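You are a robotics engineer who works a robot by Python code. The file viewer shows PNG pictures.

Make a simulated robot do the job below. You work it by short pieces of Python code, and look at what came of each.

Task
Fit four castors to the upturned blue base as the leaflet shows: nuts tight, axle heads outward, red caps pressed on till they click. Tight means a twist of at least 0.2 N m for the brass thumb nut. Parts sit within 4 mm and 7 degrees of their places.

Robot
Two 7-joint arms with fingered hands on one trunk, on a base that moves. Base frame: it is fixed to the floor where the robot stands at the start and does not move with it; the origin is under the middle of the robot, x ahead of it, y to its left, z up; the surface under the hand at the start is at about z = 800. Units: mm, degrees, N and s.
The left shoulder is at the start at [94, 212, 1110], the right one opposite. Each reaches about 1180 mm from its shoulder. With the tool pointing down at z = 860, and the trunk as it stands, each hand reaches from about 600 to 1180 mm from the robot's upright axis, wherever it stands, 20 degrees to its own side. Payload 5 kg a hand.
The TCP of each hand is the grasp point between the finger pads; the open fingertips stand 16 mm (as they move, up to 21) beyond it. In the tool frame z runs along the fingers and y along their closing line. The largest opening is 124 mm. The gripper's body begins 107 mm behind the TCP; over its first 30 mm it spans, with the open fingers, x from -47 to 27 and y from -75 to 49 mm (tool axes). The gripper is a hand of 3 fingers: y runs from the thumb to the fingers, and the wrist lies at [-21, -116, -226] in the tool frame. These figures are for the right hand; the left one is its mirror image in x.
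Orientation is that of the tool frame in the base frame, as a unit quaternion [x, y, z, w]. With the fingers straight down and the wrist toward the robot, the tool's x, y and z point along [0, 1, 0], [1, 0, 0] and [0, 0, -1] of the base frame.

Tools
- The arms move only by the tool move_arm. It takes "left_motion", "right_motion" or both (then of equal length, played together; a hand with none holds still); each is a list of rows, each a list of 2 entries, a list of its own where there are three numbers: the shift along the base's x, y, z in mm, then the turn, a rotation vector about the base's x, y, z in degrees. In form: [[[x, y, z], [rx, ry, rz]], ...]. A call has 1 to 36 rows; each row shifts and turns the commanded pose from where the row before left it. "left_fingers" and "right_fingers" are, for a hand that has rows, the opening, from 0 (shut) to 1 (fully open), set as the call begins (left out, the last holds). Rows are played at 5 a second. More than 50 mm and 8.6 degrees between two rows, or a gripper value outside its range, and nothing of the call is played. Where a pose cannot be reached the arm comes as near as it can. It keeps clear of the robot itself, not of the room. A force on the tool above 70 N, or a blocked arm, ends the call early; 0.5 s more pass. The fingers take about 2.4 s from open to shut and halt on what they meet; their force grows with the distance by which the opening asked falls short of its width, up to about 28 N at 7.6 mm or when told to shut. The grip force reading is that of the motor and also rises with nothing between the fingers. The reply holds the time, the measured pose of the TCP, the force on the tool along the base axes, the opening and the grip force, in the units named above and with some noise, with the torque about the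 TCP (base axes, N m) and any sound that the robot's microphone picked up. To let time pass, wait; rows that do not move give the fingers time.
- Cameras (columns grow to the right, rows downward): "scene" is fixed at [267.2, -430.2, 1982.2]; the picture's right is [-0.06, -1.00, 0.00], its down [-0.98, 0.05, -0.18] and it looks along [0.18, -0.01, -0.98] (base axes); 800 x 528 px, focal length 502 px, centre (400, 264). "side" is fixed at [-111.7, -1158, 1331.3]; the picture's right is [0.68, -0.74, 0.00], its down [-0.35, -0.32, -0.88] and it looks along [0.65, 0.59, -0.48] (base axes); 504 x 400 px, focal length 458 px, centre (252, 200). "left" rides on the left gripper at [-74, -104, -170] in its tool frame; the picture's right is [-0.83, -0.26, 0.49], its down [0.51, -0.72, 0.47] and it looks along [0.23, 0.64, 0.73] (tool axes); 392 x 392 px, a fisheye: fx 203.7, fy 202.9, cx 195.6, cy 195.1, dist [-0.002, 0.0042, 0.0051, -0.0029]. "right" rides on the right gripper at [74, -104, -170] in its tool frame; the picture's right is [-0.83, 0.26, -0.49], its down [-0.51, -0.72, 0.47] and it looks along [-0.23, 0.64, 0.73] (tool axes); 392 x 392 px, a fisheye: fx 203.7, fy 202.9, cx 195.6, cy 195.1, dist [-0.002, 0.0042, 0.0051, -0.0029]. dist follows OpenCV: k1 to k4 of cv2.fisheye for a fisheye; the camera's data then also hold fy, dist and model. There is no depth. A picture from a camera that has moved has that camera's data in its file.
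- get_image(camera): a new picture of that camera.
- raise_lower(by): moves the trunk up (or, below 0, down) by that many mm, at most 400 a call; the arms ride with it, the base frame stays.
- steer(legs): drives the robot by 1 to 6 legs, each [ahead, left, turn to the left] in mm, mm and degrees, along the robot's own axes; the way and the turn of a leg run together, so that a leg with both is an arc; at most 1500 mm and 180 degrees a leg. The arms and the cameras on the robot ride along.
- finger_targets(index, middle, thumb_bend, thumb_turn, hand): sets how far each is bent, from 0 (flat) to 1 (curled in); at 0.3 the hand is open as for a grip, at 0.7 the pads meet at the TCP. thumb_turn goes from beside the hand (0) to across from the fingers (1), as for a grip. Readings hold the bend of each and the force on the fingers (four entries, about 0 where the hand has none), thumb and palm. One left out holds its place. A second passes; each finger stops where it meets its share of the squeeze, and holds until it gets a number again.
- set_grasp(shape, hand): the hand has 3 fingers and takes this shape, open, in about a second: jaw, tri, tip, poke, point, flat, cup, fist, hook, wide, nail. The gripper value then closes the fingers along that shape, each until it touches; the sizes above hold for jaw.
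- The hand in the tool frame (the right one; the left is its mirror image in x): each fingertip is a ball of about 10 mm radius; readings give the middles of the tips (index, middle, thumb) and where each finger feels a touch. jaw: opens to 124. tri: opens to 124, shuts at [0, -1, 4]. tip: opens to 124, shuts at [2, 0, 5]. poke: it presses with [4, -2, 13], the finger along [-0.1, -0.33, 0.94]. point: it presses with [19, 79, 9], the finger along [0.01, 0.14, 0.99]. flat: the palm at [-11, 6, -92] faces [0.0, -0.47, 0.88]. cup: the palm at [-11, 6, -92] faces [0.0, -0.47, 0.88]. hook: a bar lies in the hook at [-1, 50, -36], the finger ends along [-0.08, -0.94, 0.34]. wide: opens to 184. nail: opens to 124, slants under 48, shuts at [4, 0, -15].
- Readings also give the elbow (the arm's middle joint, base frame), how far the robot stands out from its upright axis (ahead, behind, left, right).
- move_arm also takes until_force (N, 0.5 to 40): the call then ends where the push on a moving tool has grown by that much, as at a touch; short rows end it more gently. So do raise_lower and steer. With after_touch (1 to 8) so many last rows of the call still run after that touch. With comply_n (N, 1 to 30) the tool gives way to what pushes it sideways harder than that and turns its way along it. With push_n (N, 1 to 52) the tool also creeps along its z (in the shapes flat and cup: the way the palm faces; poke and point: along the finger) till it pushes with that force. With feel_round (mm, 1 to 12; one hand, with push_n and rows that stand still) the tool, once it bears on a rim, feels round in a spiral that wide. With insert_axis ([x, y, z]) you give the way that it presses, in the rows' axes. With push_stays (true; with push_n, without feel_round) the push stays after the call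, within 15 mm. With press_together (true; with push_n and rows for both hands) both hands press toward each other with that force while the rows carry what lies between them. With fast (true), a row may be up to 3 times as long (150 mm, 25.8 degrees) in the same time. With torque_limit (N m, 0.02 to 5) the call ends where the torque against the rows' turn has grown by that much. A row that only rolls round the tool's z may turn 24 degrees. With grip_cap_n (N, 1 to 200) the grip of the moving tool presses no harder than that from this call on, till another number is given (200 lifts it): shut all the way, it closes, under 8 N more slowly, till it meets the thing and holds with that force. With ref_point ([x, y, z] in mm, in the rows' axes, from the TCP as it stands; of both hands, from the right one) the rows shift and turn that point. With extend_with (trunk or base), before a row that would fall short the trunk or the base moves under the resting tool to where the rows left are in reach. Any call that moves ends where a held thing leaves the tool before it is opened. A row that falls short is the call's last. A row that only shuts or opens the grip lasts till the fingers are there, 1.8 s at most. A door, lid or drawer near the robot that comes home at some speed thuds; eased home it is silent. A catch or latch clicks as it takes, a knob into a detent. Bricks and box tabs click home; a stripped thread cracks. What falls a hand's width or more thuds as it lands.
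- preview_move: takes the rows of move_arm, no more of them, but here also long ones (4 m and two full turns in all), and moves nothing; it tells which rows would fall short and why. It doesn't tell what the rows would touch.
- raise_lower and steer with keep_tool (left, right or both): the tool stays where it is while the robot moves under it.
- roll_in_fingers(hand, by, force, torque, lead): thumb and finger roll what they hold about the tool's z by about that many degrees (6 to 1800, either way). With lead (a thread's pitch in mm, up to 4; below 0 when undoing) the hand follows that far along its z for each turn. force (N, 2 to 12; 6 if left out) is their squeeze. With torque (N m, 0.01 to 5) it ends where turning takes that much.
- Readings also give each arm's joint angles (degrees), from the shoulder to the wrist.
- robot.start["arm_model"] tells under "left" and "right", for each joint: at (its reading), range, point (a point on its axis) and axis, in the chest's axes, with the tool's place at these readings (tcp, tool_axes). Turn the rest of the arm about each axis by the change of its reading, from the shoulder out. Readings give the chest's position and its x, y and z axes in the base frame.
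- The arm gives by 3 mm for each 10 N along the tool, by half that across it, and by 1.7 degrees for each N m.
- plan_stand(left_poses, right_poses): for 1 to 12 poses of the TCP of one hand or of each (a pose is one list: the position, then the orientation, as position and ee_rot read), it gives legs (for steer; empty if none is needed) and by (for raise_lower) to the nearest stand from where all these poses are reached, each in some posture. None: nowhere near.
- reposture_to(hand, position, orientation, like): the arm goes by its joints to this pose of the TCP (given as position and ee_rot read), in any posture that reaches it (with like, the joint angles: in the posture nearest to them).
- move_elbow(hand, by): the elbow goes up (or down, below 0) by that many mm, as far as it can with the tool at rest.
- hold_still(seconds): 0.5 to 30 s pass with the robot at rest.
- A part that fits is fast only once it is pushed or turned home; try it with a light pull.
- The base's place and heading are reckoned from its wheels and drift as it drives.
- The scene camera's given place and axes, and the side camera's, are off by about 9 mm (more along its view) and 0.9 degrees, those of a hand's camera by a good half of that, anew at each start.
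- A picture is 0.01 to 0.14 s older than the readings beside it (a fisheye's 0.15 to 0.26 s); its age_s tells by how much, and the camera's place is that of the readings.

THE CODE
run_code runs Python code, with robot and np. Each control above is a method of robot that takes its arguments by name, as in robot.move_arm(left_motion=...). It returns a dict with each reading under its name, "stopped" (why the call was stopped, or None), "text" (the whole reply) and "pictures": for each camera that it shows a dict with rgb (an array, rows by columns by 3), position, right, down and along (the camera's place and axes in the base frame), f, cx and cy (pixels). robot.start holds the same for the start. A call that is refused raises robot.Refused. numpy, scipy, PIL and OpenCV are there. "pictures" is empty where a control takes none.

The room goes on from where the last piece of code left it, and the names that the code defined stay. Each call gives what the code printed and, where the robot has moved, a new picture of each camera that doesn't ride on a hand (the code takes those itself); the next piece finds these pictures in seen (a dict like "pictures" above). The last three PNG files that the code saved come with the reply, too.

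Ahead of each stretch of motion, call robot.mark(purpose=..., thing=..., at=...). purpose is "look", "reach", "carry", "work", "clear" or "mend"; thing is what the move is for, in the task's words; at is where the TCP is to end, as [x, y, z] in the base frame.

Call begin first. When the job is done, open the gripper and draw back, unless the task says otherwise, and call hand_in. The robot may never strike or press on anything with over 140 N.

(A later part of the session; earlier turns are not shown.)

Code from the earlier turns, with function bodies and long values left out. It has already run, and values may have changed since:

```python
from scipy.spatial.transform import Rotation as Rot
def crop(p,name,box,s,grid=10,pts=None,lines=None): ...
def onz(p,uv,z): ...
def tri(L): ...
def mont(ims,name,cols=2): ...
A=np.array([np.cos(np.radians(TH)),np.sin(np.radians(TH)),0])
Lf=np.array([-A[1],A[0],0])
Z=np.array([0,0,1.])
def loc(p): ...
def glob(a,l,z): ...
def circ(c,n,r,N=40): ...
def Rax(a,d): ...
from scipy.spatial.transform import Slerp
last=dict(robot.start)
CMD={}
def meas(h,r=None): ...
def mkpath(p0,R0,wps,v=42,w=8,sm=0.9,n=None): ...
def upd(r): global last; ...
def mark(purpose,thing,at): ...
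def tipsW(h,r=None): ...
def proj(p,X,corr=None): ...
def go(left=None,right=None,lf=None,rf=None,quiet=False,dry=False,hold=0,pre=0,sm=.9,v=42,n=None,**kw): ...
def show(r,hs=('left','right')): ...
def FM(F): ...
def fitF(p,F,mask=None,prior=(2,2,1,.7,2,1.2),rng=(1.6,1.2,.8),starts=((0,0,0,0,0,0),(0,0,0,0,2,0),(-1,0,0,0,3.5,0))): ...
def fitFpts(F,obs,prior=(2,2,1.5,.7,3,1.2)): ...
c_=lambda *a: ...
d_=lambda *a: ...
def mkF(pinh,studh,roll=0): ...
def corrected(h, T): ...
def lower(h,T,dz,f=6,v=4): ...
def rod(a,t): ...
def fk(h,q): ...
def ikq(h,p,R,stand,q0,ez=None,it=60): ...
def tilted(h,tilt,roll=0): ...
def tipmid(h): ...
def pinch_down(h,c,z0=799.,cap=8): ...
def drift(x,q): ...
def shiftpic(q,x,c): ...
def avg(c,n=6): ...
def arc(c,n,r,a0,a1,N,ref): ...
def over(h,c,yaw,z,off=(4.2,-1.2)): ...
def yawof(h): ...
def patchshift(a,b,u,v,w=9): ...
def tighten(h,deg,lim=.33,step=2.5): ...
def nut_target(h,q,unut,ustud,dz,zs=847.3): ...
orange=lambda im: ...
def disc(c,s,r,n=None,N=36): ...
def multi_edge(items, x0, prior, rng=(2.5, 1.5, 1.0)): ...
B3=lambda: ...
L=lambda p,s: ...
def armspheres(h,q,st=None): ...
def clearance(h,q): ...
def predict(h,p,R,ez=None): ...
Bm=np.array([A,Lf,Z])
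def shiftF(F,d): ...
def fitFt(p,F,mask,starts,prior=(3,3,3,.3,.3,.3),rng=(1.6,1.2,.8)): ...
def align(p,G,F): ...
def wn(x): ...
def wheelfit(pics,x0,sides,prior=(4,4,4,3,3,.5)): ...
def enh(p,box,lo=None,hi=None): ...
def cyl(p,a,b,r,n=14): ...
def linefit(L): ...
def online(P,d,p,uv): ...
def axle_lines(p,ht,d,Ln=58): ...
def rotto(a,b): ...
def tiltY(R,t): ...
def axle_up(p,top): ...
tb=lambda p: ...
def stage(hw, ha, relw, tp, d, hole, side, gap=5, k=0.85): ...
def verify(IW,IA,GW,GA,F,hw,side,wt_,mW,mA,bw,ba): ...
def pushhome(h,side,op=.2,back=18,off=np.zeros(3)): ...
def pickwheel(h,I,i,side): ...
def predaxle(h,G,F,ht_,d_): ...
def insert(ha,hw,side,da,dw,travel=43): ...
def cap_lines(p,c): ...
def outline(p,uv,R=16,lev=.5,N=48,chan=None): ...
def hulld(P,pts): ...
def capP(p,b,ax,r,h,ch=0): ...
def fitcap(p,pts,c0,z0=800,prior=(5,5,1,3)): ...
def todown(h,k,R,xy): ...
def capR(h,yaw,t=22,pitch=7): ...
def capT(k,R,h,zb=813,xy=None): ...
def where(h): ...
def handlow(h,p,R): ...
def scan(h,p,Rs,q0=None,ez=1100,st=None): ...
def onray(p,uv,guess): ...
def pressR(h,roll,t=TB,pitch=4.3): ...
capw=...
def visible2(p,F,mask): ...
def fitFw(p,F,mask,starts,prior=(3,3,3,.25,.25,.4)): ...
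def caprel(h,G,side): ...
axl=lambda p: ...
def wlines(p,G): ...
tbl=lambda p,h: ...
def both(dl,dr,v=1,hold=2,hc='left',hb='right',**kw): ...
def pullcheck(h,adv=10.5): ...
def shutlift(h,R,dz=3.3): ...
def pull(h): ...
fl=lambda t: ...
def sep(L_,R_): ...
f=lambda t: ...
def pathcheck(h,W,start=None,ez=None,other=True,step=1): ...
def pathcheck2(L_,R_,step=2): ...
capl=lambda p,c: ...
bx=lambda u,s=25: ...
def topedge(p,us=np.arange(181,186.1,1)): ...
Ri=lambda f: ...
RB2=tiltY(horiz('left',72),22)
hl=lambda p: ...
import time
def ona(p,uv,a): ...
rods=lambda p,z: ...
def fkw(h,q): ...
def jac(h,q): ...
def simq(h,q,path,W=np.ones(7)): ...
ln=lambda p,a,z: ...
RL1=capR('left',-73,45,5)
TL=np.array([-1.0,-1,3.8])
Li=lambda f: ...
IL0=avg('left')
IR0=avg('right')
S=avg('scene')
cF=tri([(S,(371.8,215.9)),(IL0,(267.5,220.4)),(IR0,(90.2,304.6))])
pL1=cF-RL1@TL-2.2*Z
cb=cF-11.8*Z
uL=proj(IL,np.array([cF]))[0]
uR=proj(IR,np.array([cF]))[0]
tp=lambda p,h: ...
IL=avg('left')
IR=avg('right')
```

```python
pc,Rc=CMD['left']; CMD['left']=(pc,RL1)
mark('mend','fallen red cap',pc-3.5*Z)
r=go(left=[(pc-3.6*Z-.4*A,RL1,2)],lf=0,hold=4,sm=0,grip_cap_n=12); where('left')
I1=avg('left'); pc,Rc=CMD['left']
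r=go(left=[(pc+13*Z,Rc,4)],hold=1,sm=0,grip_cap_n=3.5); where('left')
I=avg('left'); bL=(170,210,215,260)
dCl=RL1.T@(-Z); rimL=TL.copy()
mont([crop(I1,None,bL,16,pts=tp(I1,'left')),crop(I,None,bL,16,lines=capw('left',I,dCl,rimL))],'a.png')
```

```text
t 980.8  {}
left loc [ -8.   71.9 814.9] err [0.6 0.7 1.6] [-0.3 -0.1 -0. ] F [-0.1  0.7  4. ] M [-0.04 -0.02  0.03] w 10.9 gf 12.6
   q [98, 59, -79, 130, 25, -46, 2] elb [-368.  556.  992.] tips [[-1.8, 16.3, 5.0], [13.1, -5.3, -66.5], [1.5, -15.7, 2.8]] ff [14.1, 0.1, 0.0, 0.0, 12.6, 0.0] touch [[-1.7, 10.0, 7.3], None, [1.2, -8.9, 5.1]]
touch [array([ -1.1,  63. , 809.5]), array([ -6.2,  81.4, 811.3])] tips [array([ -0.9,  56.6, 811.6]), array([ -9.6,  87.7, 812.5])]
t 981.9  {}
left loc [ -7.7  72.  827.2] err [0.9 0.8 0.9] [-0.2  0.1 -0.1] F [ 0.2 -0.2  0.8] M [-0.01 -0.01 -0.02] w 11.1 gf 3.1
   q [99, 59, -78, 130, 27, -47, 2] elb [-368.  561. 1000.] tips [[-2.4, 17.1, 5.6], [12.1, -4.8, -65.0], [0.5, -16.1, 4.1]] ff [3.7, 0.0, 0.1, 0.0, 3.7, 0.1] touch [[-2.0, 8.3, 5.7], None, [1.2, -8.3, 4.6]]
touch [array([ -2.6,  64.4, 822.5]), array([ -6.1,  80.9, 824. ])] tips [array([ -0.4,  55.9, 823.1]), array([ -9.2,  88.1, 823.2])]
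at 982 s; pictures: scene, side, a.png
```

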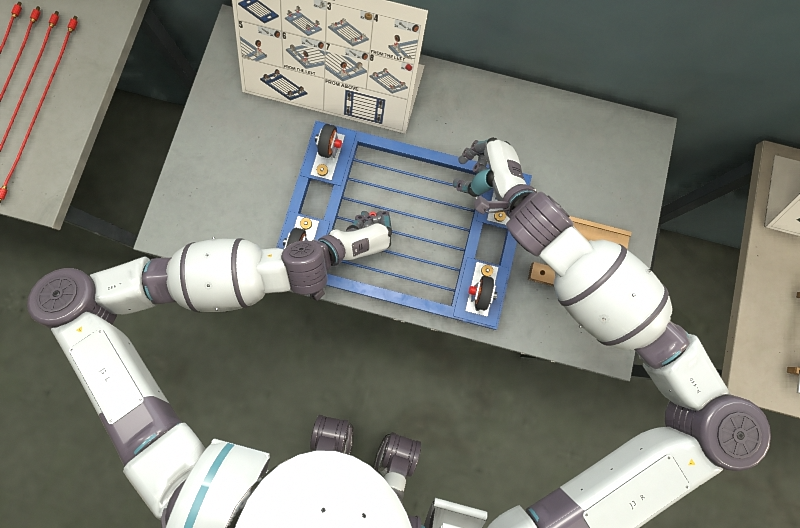

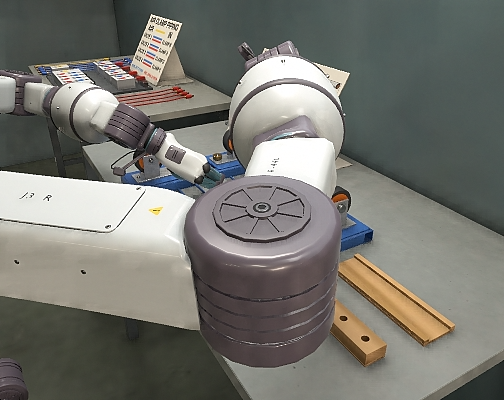

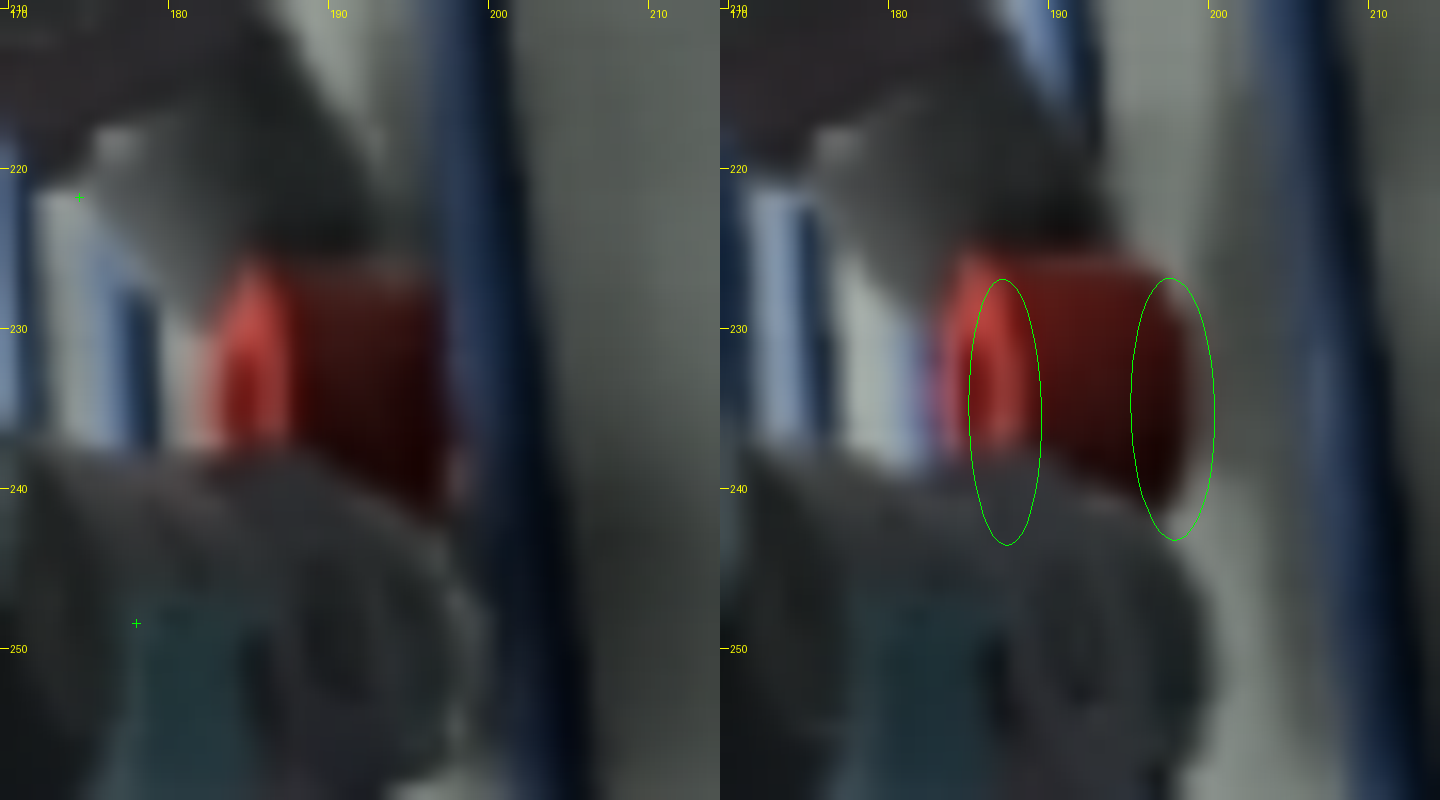

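```python
rimL=TL-1.8*dCl+np.array([0,1.0,0]); cenL=rimL+6.3*dCl
R_=capR('left',0,-42,0); hd=Bm@(R_@-dCl); print(hd.round(3))
RL2=Rax(Z,np.degrees(np.arctan2(hd[0],hd[1])))@R_; print((Bm@(RL2@-dCl)).round(3),(Bm@RL2[:,1]).round(3))
cSet=glob(177.5,5,834); pL2=cSet-RL2@cenL; print(loc(pL2))
pl,Rl=CMD['left']; SLl=Slerp([0,1],Rot.from_matrix([Rl,RL2])); Li=lambda f:SLl(f).as_matrix(); print(np.degrees(Rot.from_matrix(RL2@Rl.T).magnitude()))
L2=[(pl+55*Z,Li(.08),30),(glob(90,40,915),Li(.6)),(pL2+42*Z,RL2,25)]
pathcheck('left',L2+[(pL2,RL2)],step=2)
for p,R in mkpath(*CMD['left'],L2+[(pL2,RL2)])[::2]: print('cam',loc(p+R@np.array([-74,-104,-170])).round(),'knuckle',loc(p+R@np.array([0,52,-70])).round())
print(go(left=L2,dry=True))
```

```text
[0.09 0.99 0.05]
[0.   1.   0.05] [1.   0.09 0.  ]
[177.21  12.77 836.39]
108.80955499705058
[-9, 71, 834] 0 [99, 59, -77, 131, 29, -48, 2] ez 1000 (38, 'NL', 9) arm-arm 173 low (59, 'mid')
[-5, 70, 878] 0 [98, 58, -69, 131, 38, -52, 4] ez 1000 (69, 'NL', 7) arm-arm 148 low (105, 'mid')
[20, 62, 891] 0 [100, 56, -67, 126, 43, -53, 14] ez 1000 (68, 'NL', 7) arm-arm 121 low (120, 'mid')
[46, 54, 900] 0 [101, 54, -66, 121, 48, -54, 24] ez 1000 (70, 'NL', 6) arm-arm 103 low (129, 'mid')
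[73, 45, 909] 0 [102, 52, -65, 116, 52, -54, 35] ez 1000 (70, 'NL', 6) arm-arm 100 low (136, 'mid')
[101, 37, 910] 0 [103, 50, -65, 110, 55, -52, 45] ez 1000 (67, 'NL', 6) arm-arm 109 low (133, 'mid')
[131, 27, 898] 0 [104, 48, -68, 105, 58, -49, 57] ez 1000 (56, 'NL', 6) arm-arm 126 low (115, 'mid')
[162, 18, 885] 0 [105, 46, -70, 99, 61, -45, 68] ez 1000 (42, 'NL', 6) arm-arm 124 low (95, 'mid')
[177, 13, 846] 0 [105, 45, -76, 95, 61, -39, 75] ez 1000 (18, 'NL', 6) arm-arm 122 low (54, 'mid')
cam [-206.  124.  893.] knuckle [-41.  12. 889.]
cam [-200.  113.  948.] knuckle [-27.  15. 941.]
cam [-171.   93.  980.] knuckle [ 13.  17. 965.]
cam [-135.   76. 1009.] knuckle [ 55.  23. 981.]
cam [ -95.   65. 1038.] knuckle [ 96.  32. 992.]
cam [ -51.   58. 1057.] knuckle [136.  42. 990.]
cam [  -3.   56. 1059.] knuckle [175.  51. 969.]
cam [  44.   59. 1057.] knuckle [209.  60. 944.]
cam [  68.   62. 1022.] knuckle [225.  64. 898.]
17 rows; ['every row is in reach']
True
at 982 s; pictures: scene, side
```

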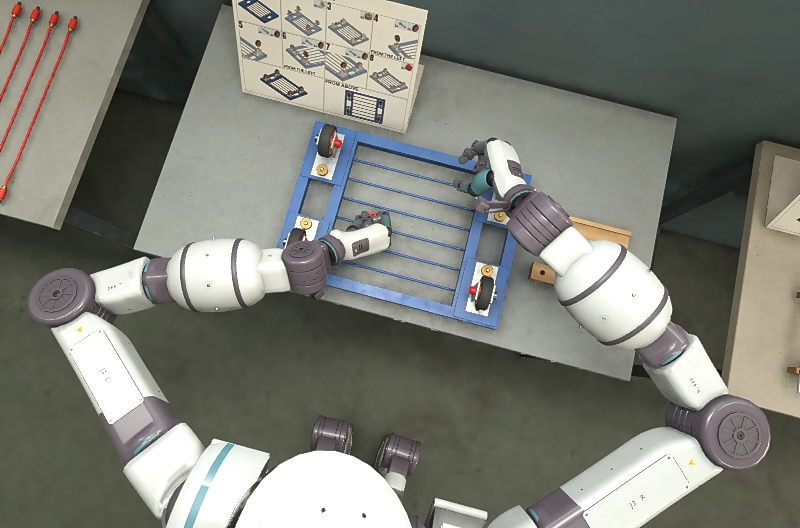

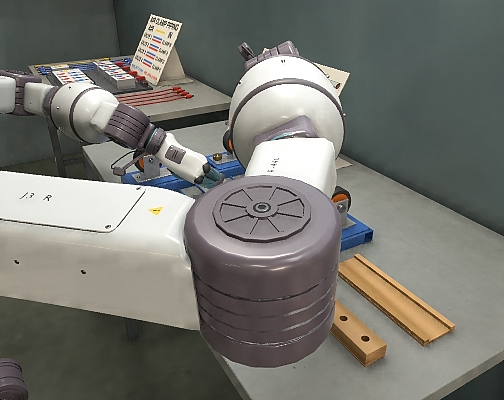

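```python
mark('mend','fallen red cap',pL2)
r=upd(robot.move_elbow(hand='left',by=140.)); show(r,('left',))
if r['left_gripper_width']>6:
    r=go(left=L2,grip_cap_n=3.5); print(clearance('left',last['left_joint angles']))
IL=avg('left'); IR=avg('right')
P,Rm=meas('left'); cc=P+Rm@cenL; uR=proj(IR,np.array([cc]))[0]
bar=lambda p:[proj(p,np.array([glob(a,l,825) for l in np.linspace(-60,60,20)])) for a in(165,190)]
mont([crop(IL,None,(155,200,225,270),12,lines=capw('left',IL,dCl,rimL)+bar(IL)),crop(IR,None,bx(uR,35),12,lines=capw('left',IR,dCl,rimL)+bar(IR))],'a.png')
```

```text
t 984.1  {}
left loc [ -7.5  71.9 827.1] err [1.  0.7 0.8] [-0.2  0.1 -0.1] F [0.1 0.3 0.5] M [ 0.04 -0.03  0.04] w 11.0 gf 2.8
   q [134, 56, -119, 130, 15, -40, 29] elb [-327.  546. 1143.] tips [[-2.4, 17.1, 5.6], [12.1, -4.8, -65.0], [0.5, -16.1, 4.1]] ff [3.5, 0.1, 0.0, 0.0, 3.4, 0.0] touch [[-2.0, 8.7, 5.1], None, [1.4, -8.0, 4.0]]
t 987.9  {}
left loc [178.6  13.2 878.1] err [ 1.4  0.5 -0.3] [ 0.1 -0.1 -0.2] F [-0.6  0.1 -1.1] M [-0.01  0.01  0.  ] w 11.0 gf 2.6
   q [125, 46, -99, 96, 67, -30, 84] elb [-260.  477. 1103.] tips [[-2.4, 17.1, 5.6], [12.1, -4.8, -65.0], [2.0, -18.1, 4.2]] ff [3.5, 0.0, 0.0, 0.0, 3.6, 0.0] touch [[-2.2, 9.3, 5.0], None, [1.7, -8.0, 4.1]]
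[(70, 'FL', 9), (74, 'NL', 7), (75, 'NL', 6)]
at 988 s; pictures: scene, side, a.png
```

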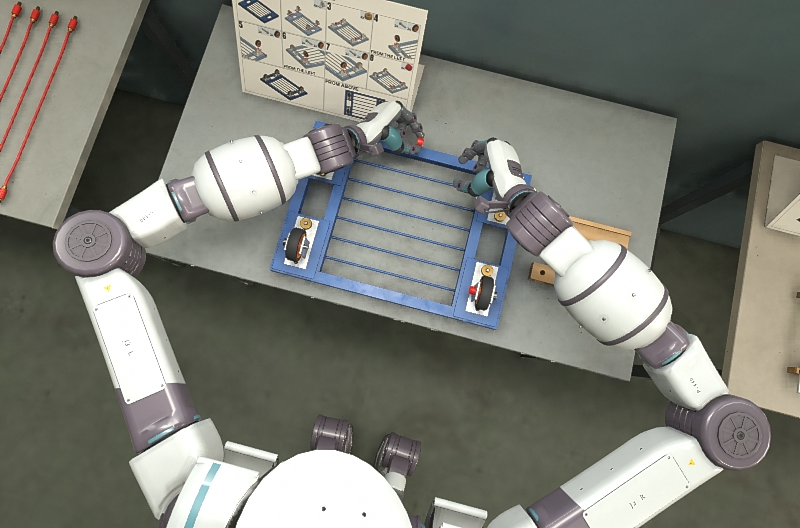

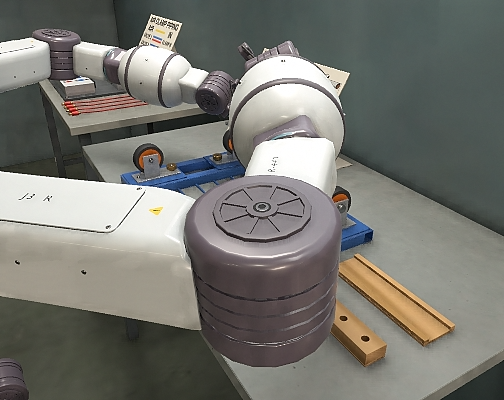

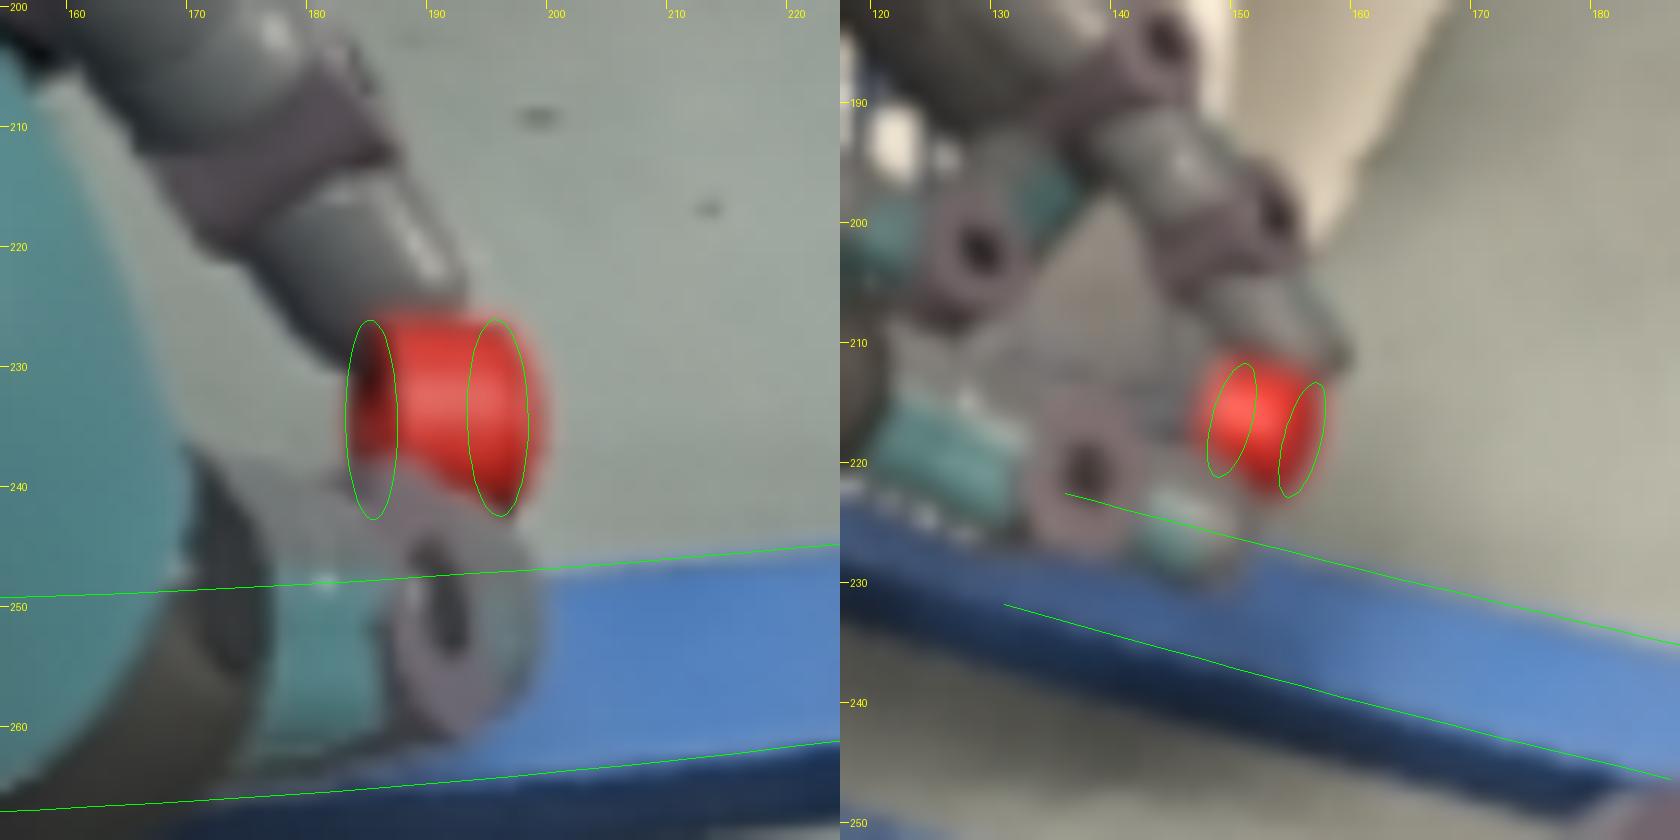

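```python
pc,Rc=CMD['left']
r=go(left=[(pL2+8*Z-.5*A,RL2,14)],quiet=True)
r=go(left=[(pL2-5*Z-.5*A,RL2,1.6)],sm=0,until_force=1.5); where('left'); print(clearance('left',last['left_joint angles']))
IL=avg('left'); IR=avg('right')
P,Rm=meas('left'); cc=P+Rm@cenL; print(loc(cc)); uR=proj(IR,np.array([cc]))[0]
mont([crop(IL,None,(155,200,225,270),12,lines=capw('left',IL,dCl,rimL)+bar(IL)),crop(IR,None,bx(uR,35),12,lines=capw('left',IR,dCl,rimL)+bar(IR))],'a.png')
```

```text
t 991.2 STOP stopped in row 7 (left hand): the force on the tool changed by as much as was asked; the commanded pose now lies on the row's line, as far along as th {}
left loc [177.9  13.3 838.4] err [0. 0. 0.] [0. 0. 0.] F [ 0.4 -0.3  0.2] M [ 0.01  0.07 -0.04] w 11.2 gf 2.8
   q [121, 45, -99, 95, 62, -27, 86] elb [-257.  478. 1086.] tips [[-2.4, 17.1, 5.6], [12.1, -4.8, -65.0], [0.9, -16.7, 3.6]] ff [3.7, 0.1, 0.0, 0.0, 4.6, 0.1] touch [[-1.8, 9.0, 5.1], None, [1.9, -9.1, 6.0]]
touch [array([187.3,   9.4, 835.8]), array([169.1,  10. , 832.6])] tips [array([195.5,   9.3, 835.9]), array([161.5,  10.2, 835.1])]
[(34, 'FL', 9), (42, 'NL', 7), (44, 'NL', 6)]
[178.21   5.58 835.99]
at 992 s; pictures: scene, side, a.png
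```

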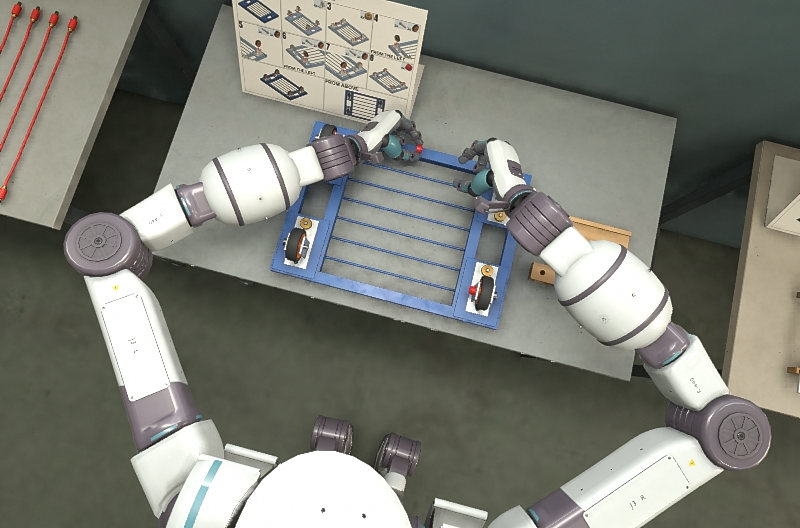

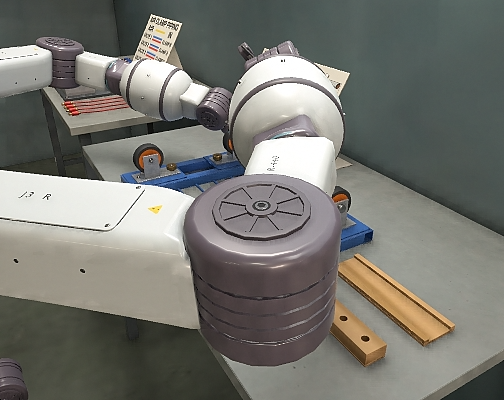

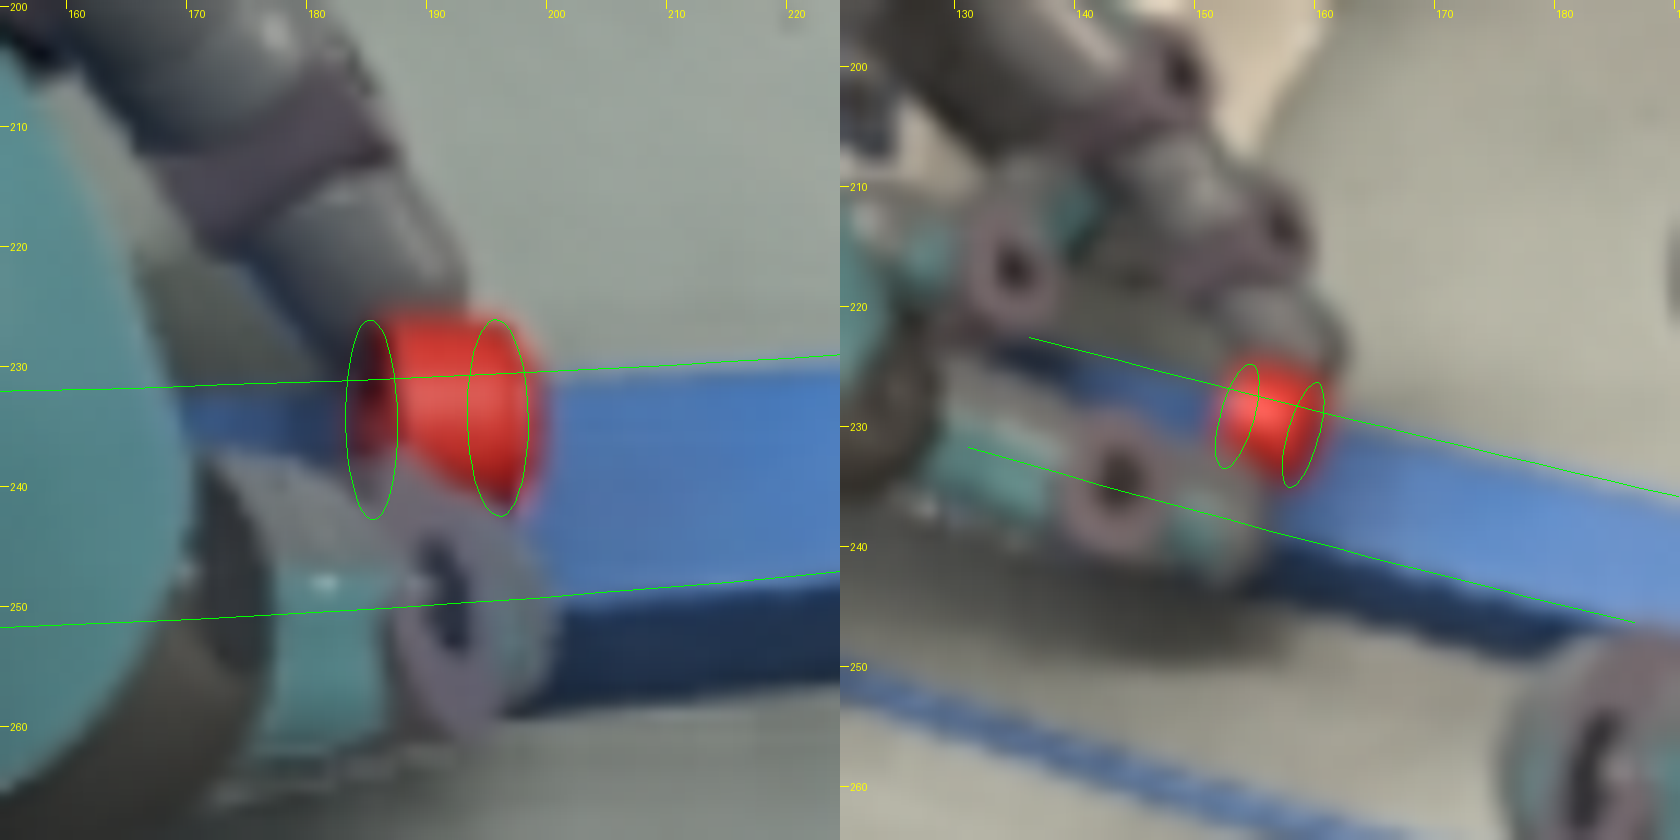

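```python
pc,Rc=CMD['left']
r=go(left=[(pc-1.2*Z-.7*A,Rc,1)],sm=0,quiet=True); pc,Rc=CMD['left']
r=go(left=[(pc,Rc,1)],lf=.2,hold=4,sm=0); where('left')
I1=avg('left'); time.sleep(1.0); IL=avg('left'); IR=avg('right')
mont([crop(I1,None,(170,210,215,260),12,lines=bar(I1)),crop(IL,None,(170,210,215,260),12,lines=capw('left',IL,dCl,rimL)+bar(IL)),crop(IR,None,bx(uR,22),13,lines=bar(IR))],'a.png')
```

```text
t 998.8  {}
left loc [176.4  14.  836.8] err [-0.9  0.6 -0.4] [ 0.1 -0.1 -0.1] F [0.1 0.2 0.6] M [ 0.02 -0.    0.01] w 25.4 gf 0.0
   q [121, 45, -99, 95, 62, -28, 86] elb [-258.  479. 1084.] tips [[-2.0, 21.7, 5.3], [12.6, -4.3, -55.8], [0.4, -22.8, 4.2]]
touch [] tips [array([198.4,  10.8, 834.3]), array([153.9,   9.6, 833.3])]
at 999 s; pictures: scene, side, a.png
```

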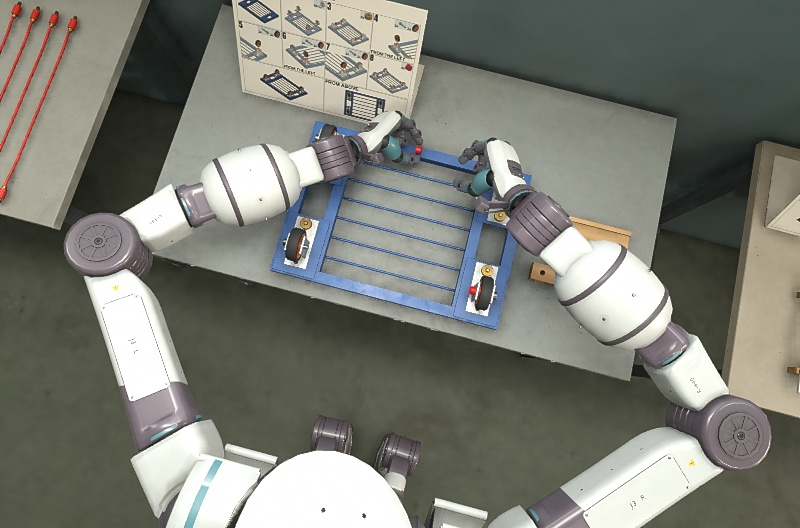

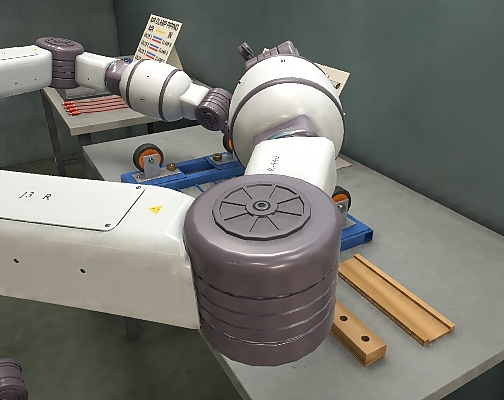

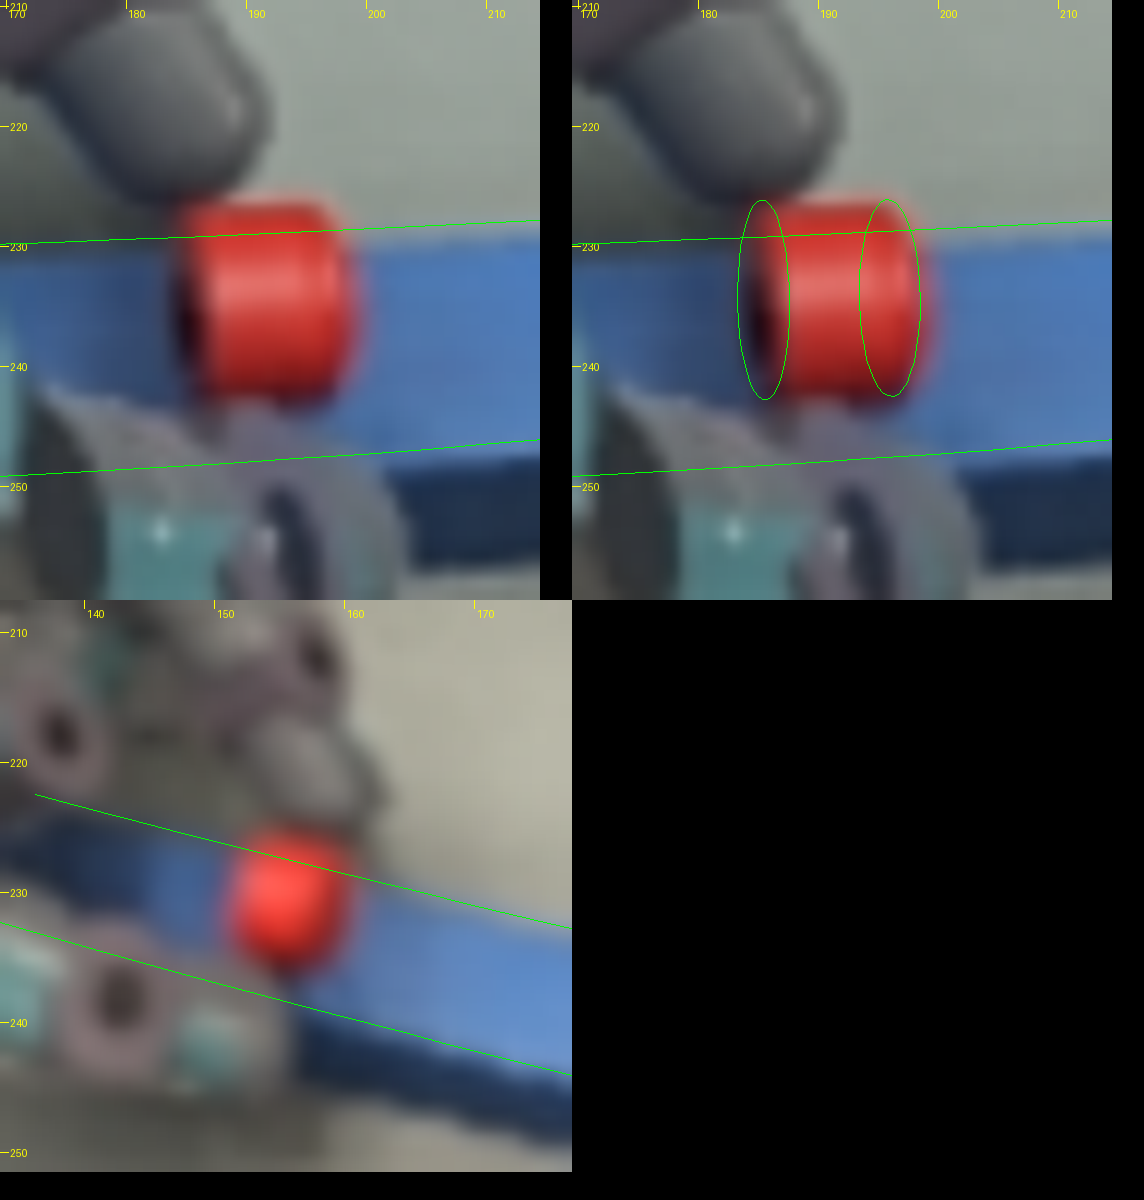

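```python
from scipy.optimize import least_squares
cS=tri([(IL,(190.9,234.9)),(IR,(155.6,230.6))]); print(loc(cS), loc(onz(IL,(190.9,234.9),834)),loc(onz(IR,(155.6,230.6),834)))
cS=glob(176.5,6.0,834)
RR2=pressR('right',0,58,7)
ti,th=np.array([3.0,14.5,5.2]),np.array([-1.3,-19,3.0]); print((Bm@(RR2@(ti-th))).round(2))
dR=RR2.T@Lf; TR_=np.array([1.0,-1.5,4.1]); print(dR)
RR2=Rax(Z,-2.0*0)@RR2
pR2=cS-(9.7-5.9)*Lf-RR2@TR_; print(loc(pR2))
pl,Rl=CMD['left']; pr,Rr=CMD['right']
SLl=Slerp([0,1],Rot.from_matrix([Rl,RB2])); Li=lambda f:SLl(f).as_matrix()
L3a=[(pl+22*Z+16*Lf,Rl,8)]
L3=[(glob(140,110,960),Li(.1)),(glob(10,290,975),Li(.6)),(glob(-105,320,915),RB2),(glob(-125.5,290,880),RB2,20)]
R3=[(pr+.5*Z,Rr,.12),(pR2+60*Z-20*Lf,RR2,25),(pR2+25*Z,RR2,12)]
pathcheck2(L3a+L3,R3)
print(go(left=L3a+L3,right=R3,dry=True)); print(predict('right',pR2,RR2,ez=980))
```

```text
[175.93   6.73 835.43] [176.28   6.37 834.  ] [177.33   7.46 834.  ]
[33.84  0.69  0.41]
[ 0.84 -0.12  0.53]
[177.62  -0.98 836.95]
l [177, 15, 839] e0 [121, 45, -99, 95, 62, -28, 86] (35, 'FL', 9) | r [91, -100, 990] e0 [125, 50, -84, 110, 66, -52, 78] (184, 'NR', 7) |  arm-arm 122
l [177, 23, 851] e0 [121, 46, -98, 95, 65, -29, 83] (45, 'FL', 9) | r [91, -100, 990] e0 [125, 50, -83, 110, 66, -52, 78] (184, 'NR', 7) |  arm-arm 133
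l [169, 47, 882] e0 [120, 49, -93, 96, 71, -33, 77] (76, 'FL', 9) | r [91, -100, 990] e0 [125, 50, -83, 110, 66, -52, 78] (185, 'NR', 7) |  arm-arm 158
l [145, 98, 943] e0 [119, 55, -83, 99, 83, -43, 69] (136, 'NL', 7) | r [97, -95, 984] e0 [125, 49, -84, 109, 66, -52, 79] (179, 'NR', 7) |  arm-arm 173
l [103, 161, 964] e0 [117, 61, -77, 99, 96, -52, 64] (185, 'NL', 7) | r [117, -76, 962] e0 [125, 46, -87, 106, 63, -51, 83] (157, 'NR', 7) |  arm-arm 207
l [54, 229, 970] e0 [115, 67, -74, 97, 109, -62, 63] (225, 'table', 6) | r [140, -56, 938] e0 [125, 42, -90, 102, 61, -49, 86] (136, 'NR', 7) |  arm-arm 268
l [3, 288, 969] e0 [112, 72, -71, 95, 119, -72, 63] (221, 'table', 6) | r [162, -36, 914] e0 [126, 38, -93, 98, 59, -48, 90] (119, 'NR', 6) |  arm-arm 322
l [-57, 307, 940] e0 [109, 77, -74, 97, 128, -77, 67] (194, 'table', 6) | r [177, -19, 893] e0 [126, 35, -96, 95, 58, -46, 92] (103, 'NR', 6) |  arm-arm 343
l [-107, 314, 909] e0 [106, 81, -78, 99, 134, -78, 70] (167, 'table', 6) | r [178, -9, 877] e0 [126, 34, -98, 94, 56, -45, 95] (92, 'NR', 6) |  arm-arm 365
l [-123, 293, 884] e0 [106, 81, -81, 102, 134, -74, 70] (147, 'table', 9) | r [178, -2, 864] e0 [126, 33, -100, 94, 55, -44, 97] (84, 'NR', 6) |  arm-arm 355
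l [-126, 290, 880] e0 [107, 81, -82, 103, 134, -73, 70] (143, 'table', 9) | r [178, -1, 862] e0 [126, 33, -100, 94, 55, -44, 97] (83, 'NR', 6) |  arm-arm 354
20 rows; ['every row is in reach']
True
(0, [105.0, 32.0, -74.0, 93.0, 47.0, -56.0, 83.0], [-214.0, -480.0, 980.0], [(15, 'NR', 6), (29, 'NR', 5), (35, 'NR', 7)])
at 999 s; pictures: scene, side
```

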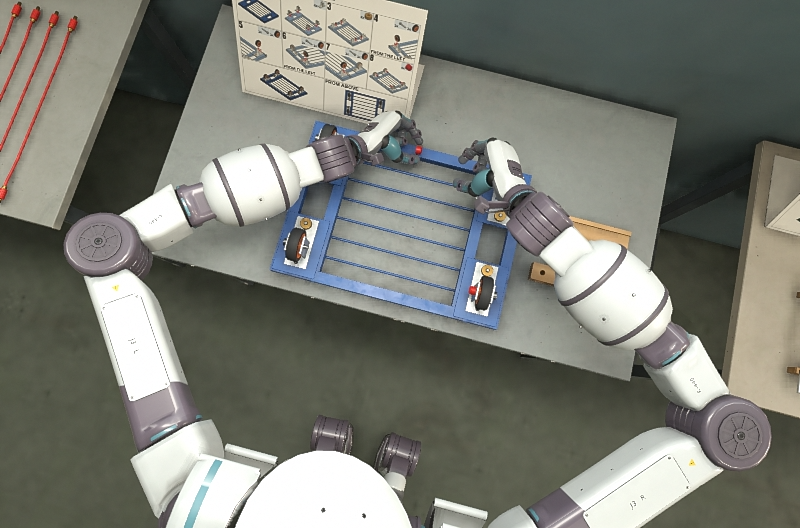

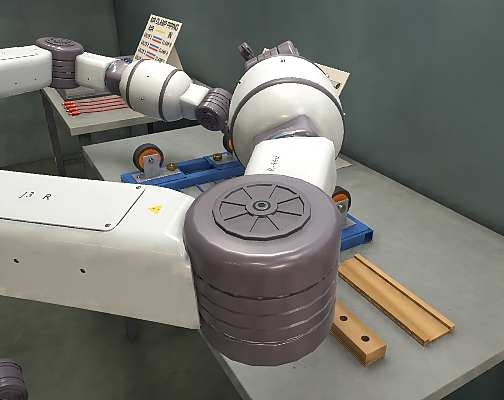

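```python
mark('clear','red cap on the far bar',L3a[0][0])
r=go(left=L3a,sm=0,quiet=True)
mark('reach','red cap on the far bar',pR2)
R3=[(pr+.5*Z,Rr,.25),(pR2+75*Z-25*Lf,RR2,22),(pR2+40*Z-5*Lf,RR2,12)]
r=go(left=L3,right=R3,lf=0,rf=.24,grip_cap_n=14) if False else go(left=L3,right=R3,lf=0,grip_cap_n=20)
print(clearance('right',last['right_joint angles']))
IR=avg('right')
capS=lambda p,c,d:[proj(p,circ(c+z*d,d,9)) for z in(-5.9,5.9)]
uR=proj(IR,np.array([cS]))[0]
crop(IR,None,bx(uR,35),13,lines=capS(IR,cS,Lf)+bar(IR),pts=tp(IR,'right')).save('a.png')
```

```text
t 1003.8  {}
left loc [-126.9  290.7  878.9] err [-1.4  0.7 -1.1] [0.1 0.3 0.3] F [ 1.2 -0.7 -0.3] M [-0.02 -0.01 -0.01] w 0.1 gf 19.6
   q [123, 82, -100, 103, 137, -72, 68] elb [-518.  635. 1100.] tips [[-6.6, 7.2, 5.2], [12.2, -3.4, -70.7], [-1.5, -5.0, 3.5]]
right loc [177.1  -4.9 877.6] err [-0.5  1.1  0.7] [ 0.1 -0.2 -0. ] F [ 0.7 -0.8  0.2] M [-0.03 -0.01  0.02] w 28.3 gf 0.1
   q [118, 34, -87, 95, 54, -51, 90] elb [-201. -496. 1064.] tips [[1.2, 24.8, 4.7], [-12.7, -4.4, -57.2], [0.2, -25.5, 2.3]]
[(71, 'NR', 6), (83, 'NR', 7), (86, 'NR', 5)]
at 1004 s; pictures: scene, side, a.png
```

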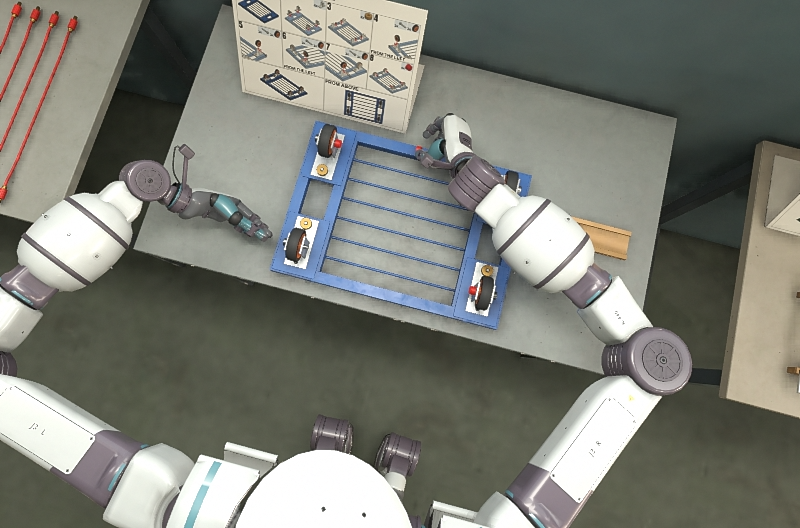

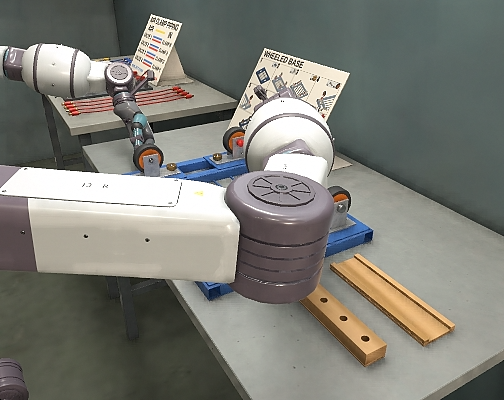

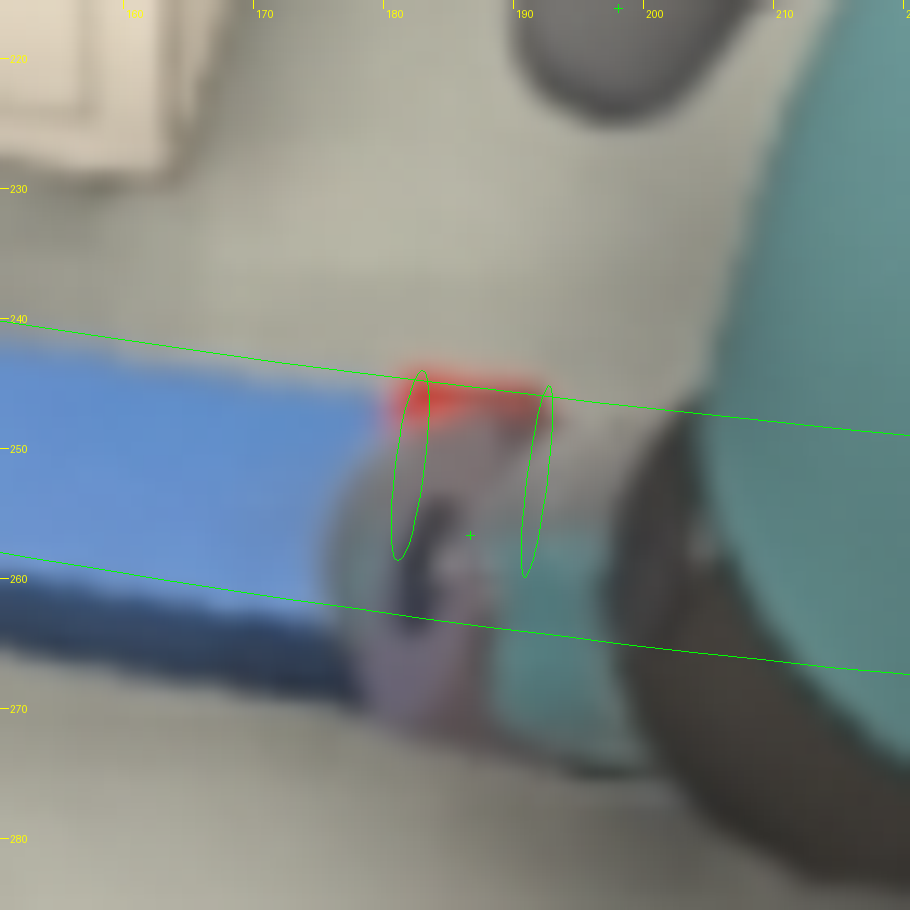

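```python
r=go(right=[(pR2+7*Z-.5*A,RR2,10)]); print(clearance('right',last['right_joint angles'])); where('right')
IR=avg('right')
P,Rm=meas('right')
crop(IR,None,(160,205,220,270),14,lines=capS(IR,cS,Lf)+bar(IR),pts=list(tp(IR,'right'))+list(proj(IR,np.array([P+Rm@TR_])))).save('a.png')
```

```text
t 1005.2  {}
right loc [177.7   0.3 844.9] err [0.6 1.3 1. ] [ 0.1 -0.2 -0. ] F [-0.6 -0.5  0.3] M [0.03 0.01 0.  ] w 28.3 gf 0.0
   q [116, 33, -88, 94, 51, -50, 91] elb [-202. -490. 1050.] tips [[1.2, 24.8, 4.7], [-12.7, -4.4, -57.2], [0.2, -25.5, 2.3]]
[(46, 'NR', 6), (59, 'NR', 7), (63, 'NR', 5)]
touch [] tips [array([202.8,   0.8, 841.7]), array([152.6,   4.8, 843. ])]
at 1005 s; pictures: scene, side, a.png
```

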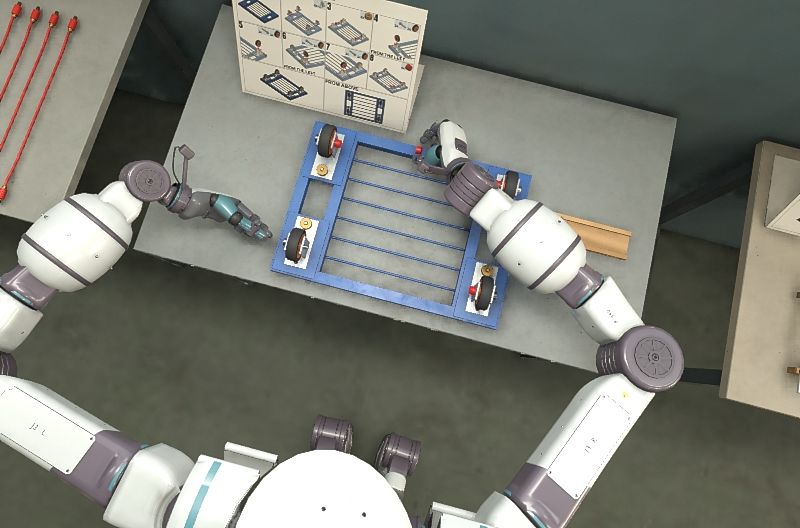

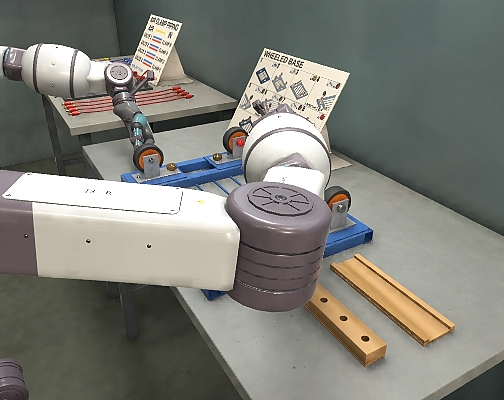

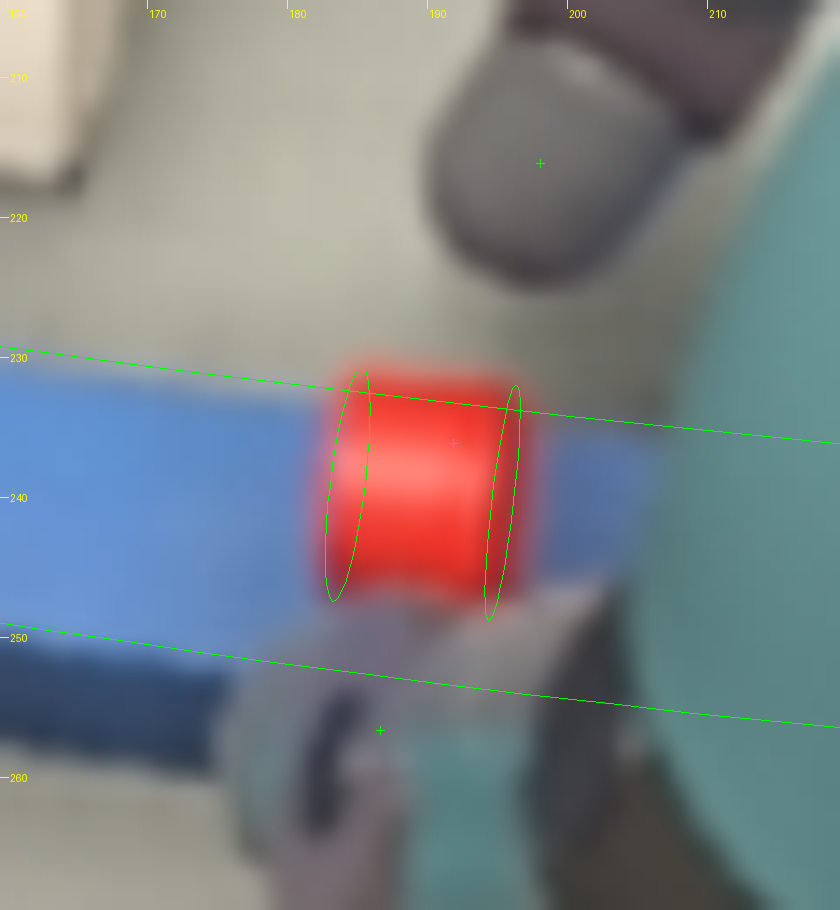

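```python
pc,Rc=CMD['right']
r=go(right=[(pc-8.3*Z-2.0*Lf,RR2,4)],sm=0,quiet=True); pc,Rc=CMD['right']
r=go(right=[(pc,RR2,1)],rf=0,hold=5,sm=0,grip_cap_n=8); where('right')
I1=avg('right'); t1=tp(I1,'right')
mark('carry','last red cap',pc+12*Z)
r=go(right=[(pc+12*Z,RR2,4)],hold=1,sm=0,grip_cap_n=3.5); where('right')
I=avg('right'); b=(170,210,215,260)
dC=RR2.T@Lf; rim_t=TR_-2.1*dC; face_t=rim_t+11.8*dC
mont([crop(I1,None,b,16,pts=t1),crop(I,None,b,16,lines=capw('right',I),pts=tp(I,'right'))],'a.png')
```

```text
t 1007.9  {}
right loc [178.2  -1.4 834.4] err [ 1.1  1.6 -1.2] [ 0.1 -0.2 -0. ] F [0.2 0.2 0. ] M [-0.01  0.02 -0.02] w 14.3 gf 7.9
   q [115, 33, -88, 94, 50, -49, 91] elb [-200. -489. 1042.] tips [[3.3, 15.3, 4.9], [-12.1, -4.5, -66.7], [-0.1, -18.8, 2.8]] ff [7.6, 0.1, 0.0, 0.0, 7.7, 0.1] touch [[2.5, 8.0, 4.0], None, [1.5, -10.8, 4.2]]
touch [array([186.7,   1.8, 832.4]), array([167.9,   3.4, 831.6])] tips [array([194. ,   2.1, 832.1]), array([159.7,   2.3, 831.9])]
t 1009.0  {}
right loc [177.9  -1.8 847.4] err [ 0.8  1.2 -0.2] [ 0.1 -0.2 -0. ] F [-0.3  0.   0.8] M [0.01 0.03 0.01] w 16.4 gf 3.5
   q [116, 33, -87, 94, 51, -50, 91] elb [-201. -492. 1047.] tips [[3.3, 15.3, 4.9], [-11.8, -4.0, -66.8], [-0.3, -19.9, 3.0]] ff [2.9, 0.0, 0.0, 0.1, 2.9, 0.1] touch [[2.2, 8.1, 4.1], None, [1.3, -12.1, 3.3]]
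touch [array([186.4,   1.2, 845.1]), array([166.3,   2.5, 845.2])] tips [array([193.8,   1.7, 845.1]), array([158.3,   2. , 844.6])]
at 1009 s; pictures: scene, side, a.png
```

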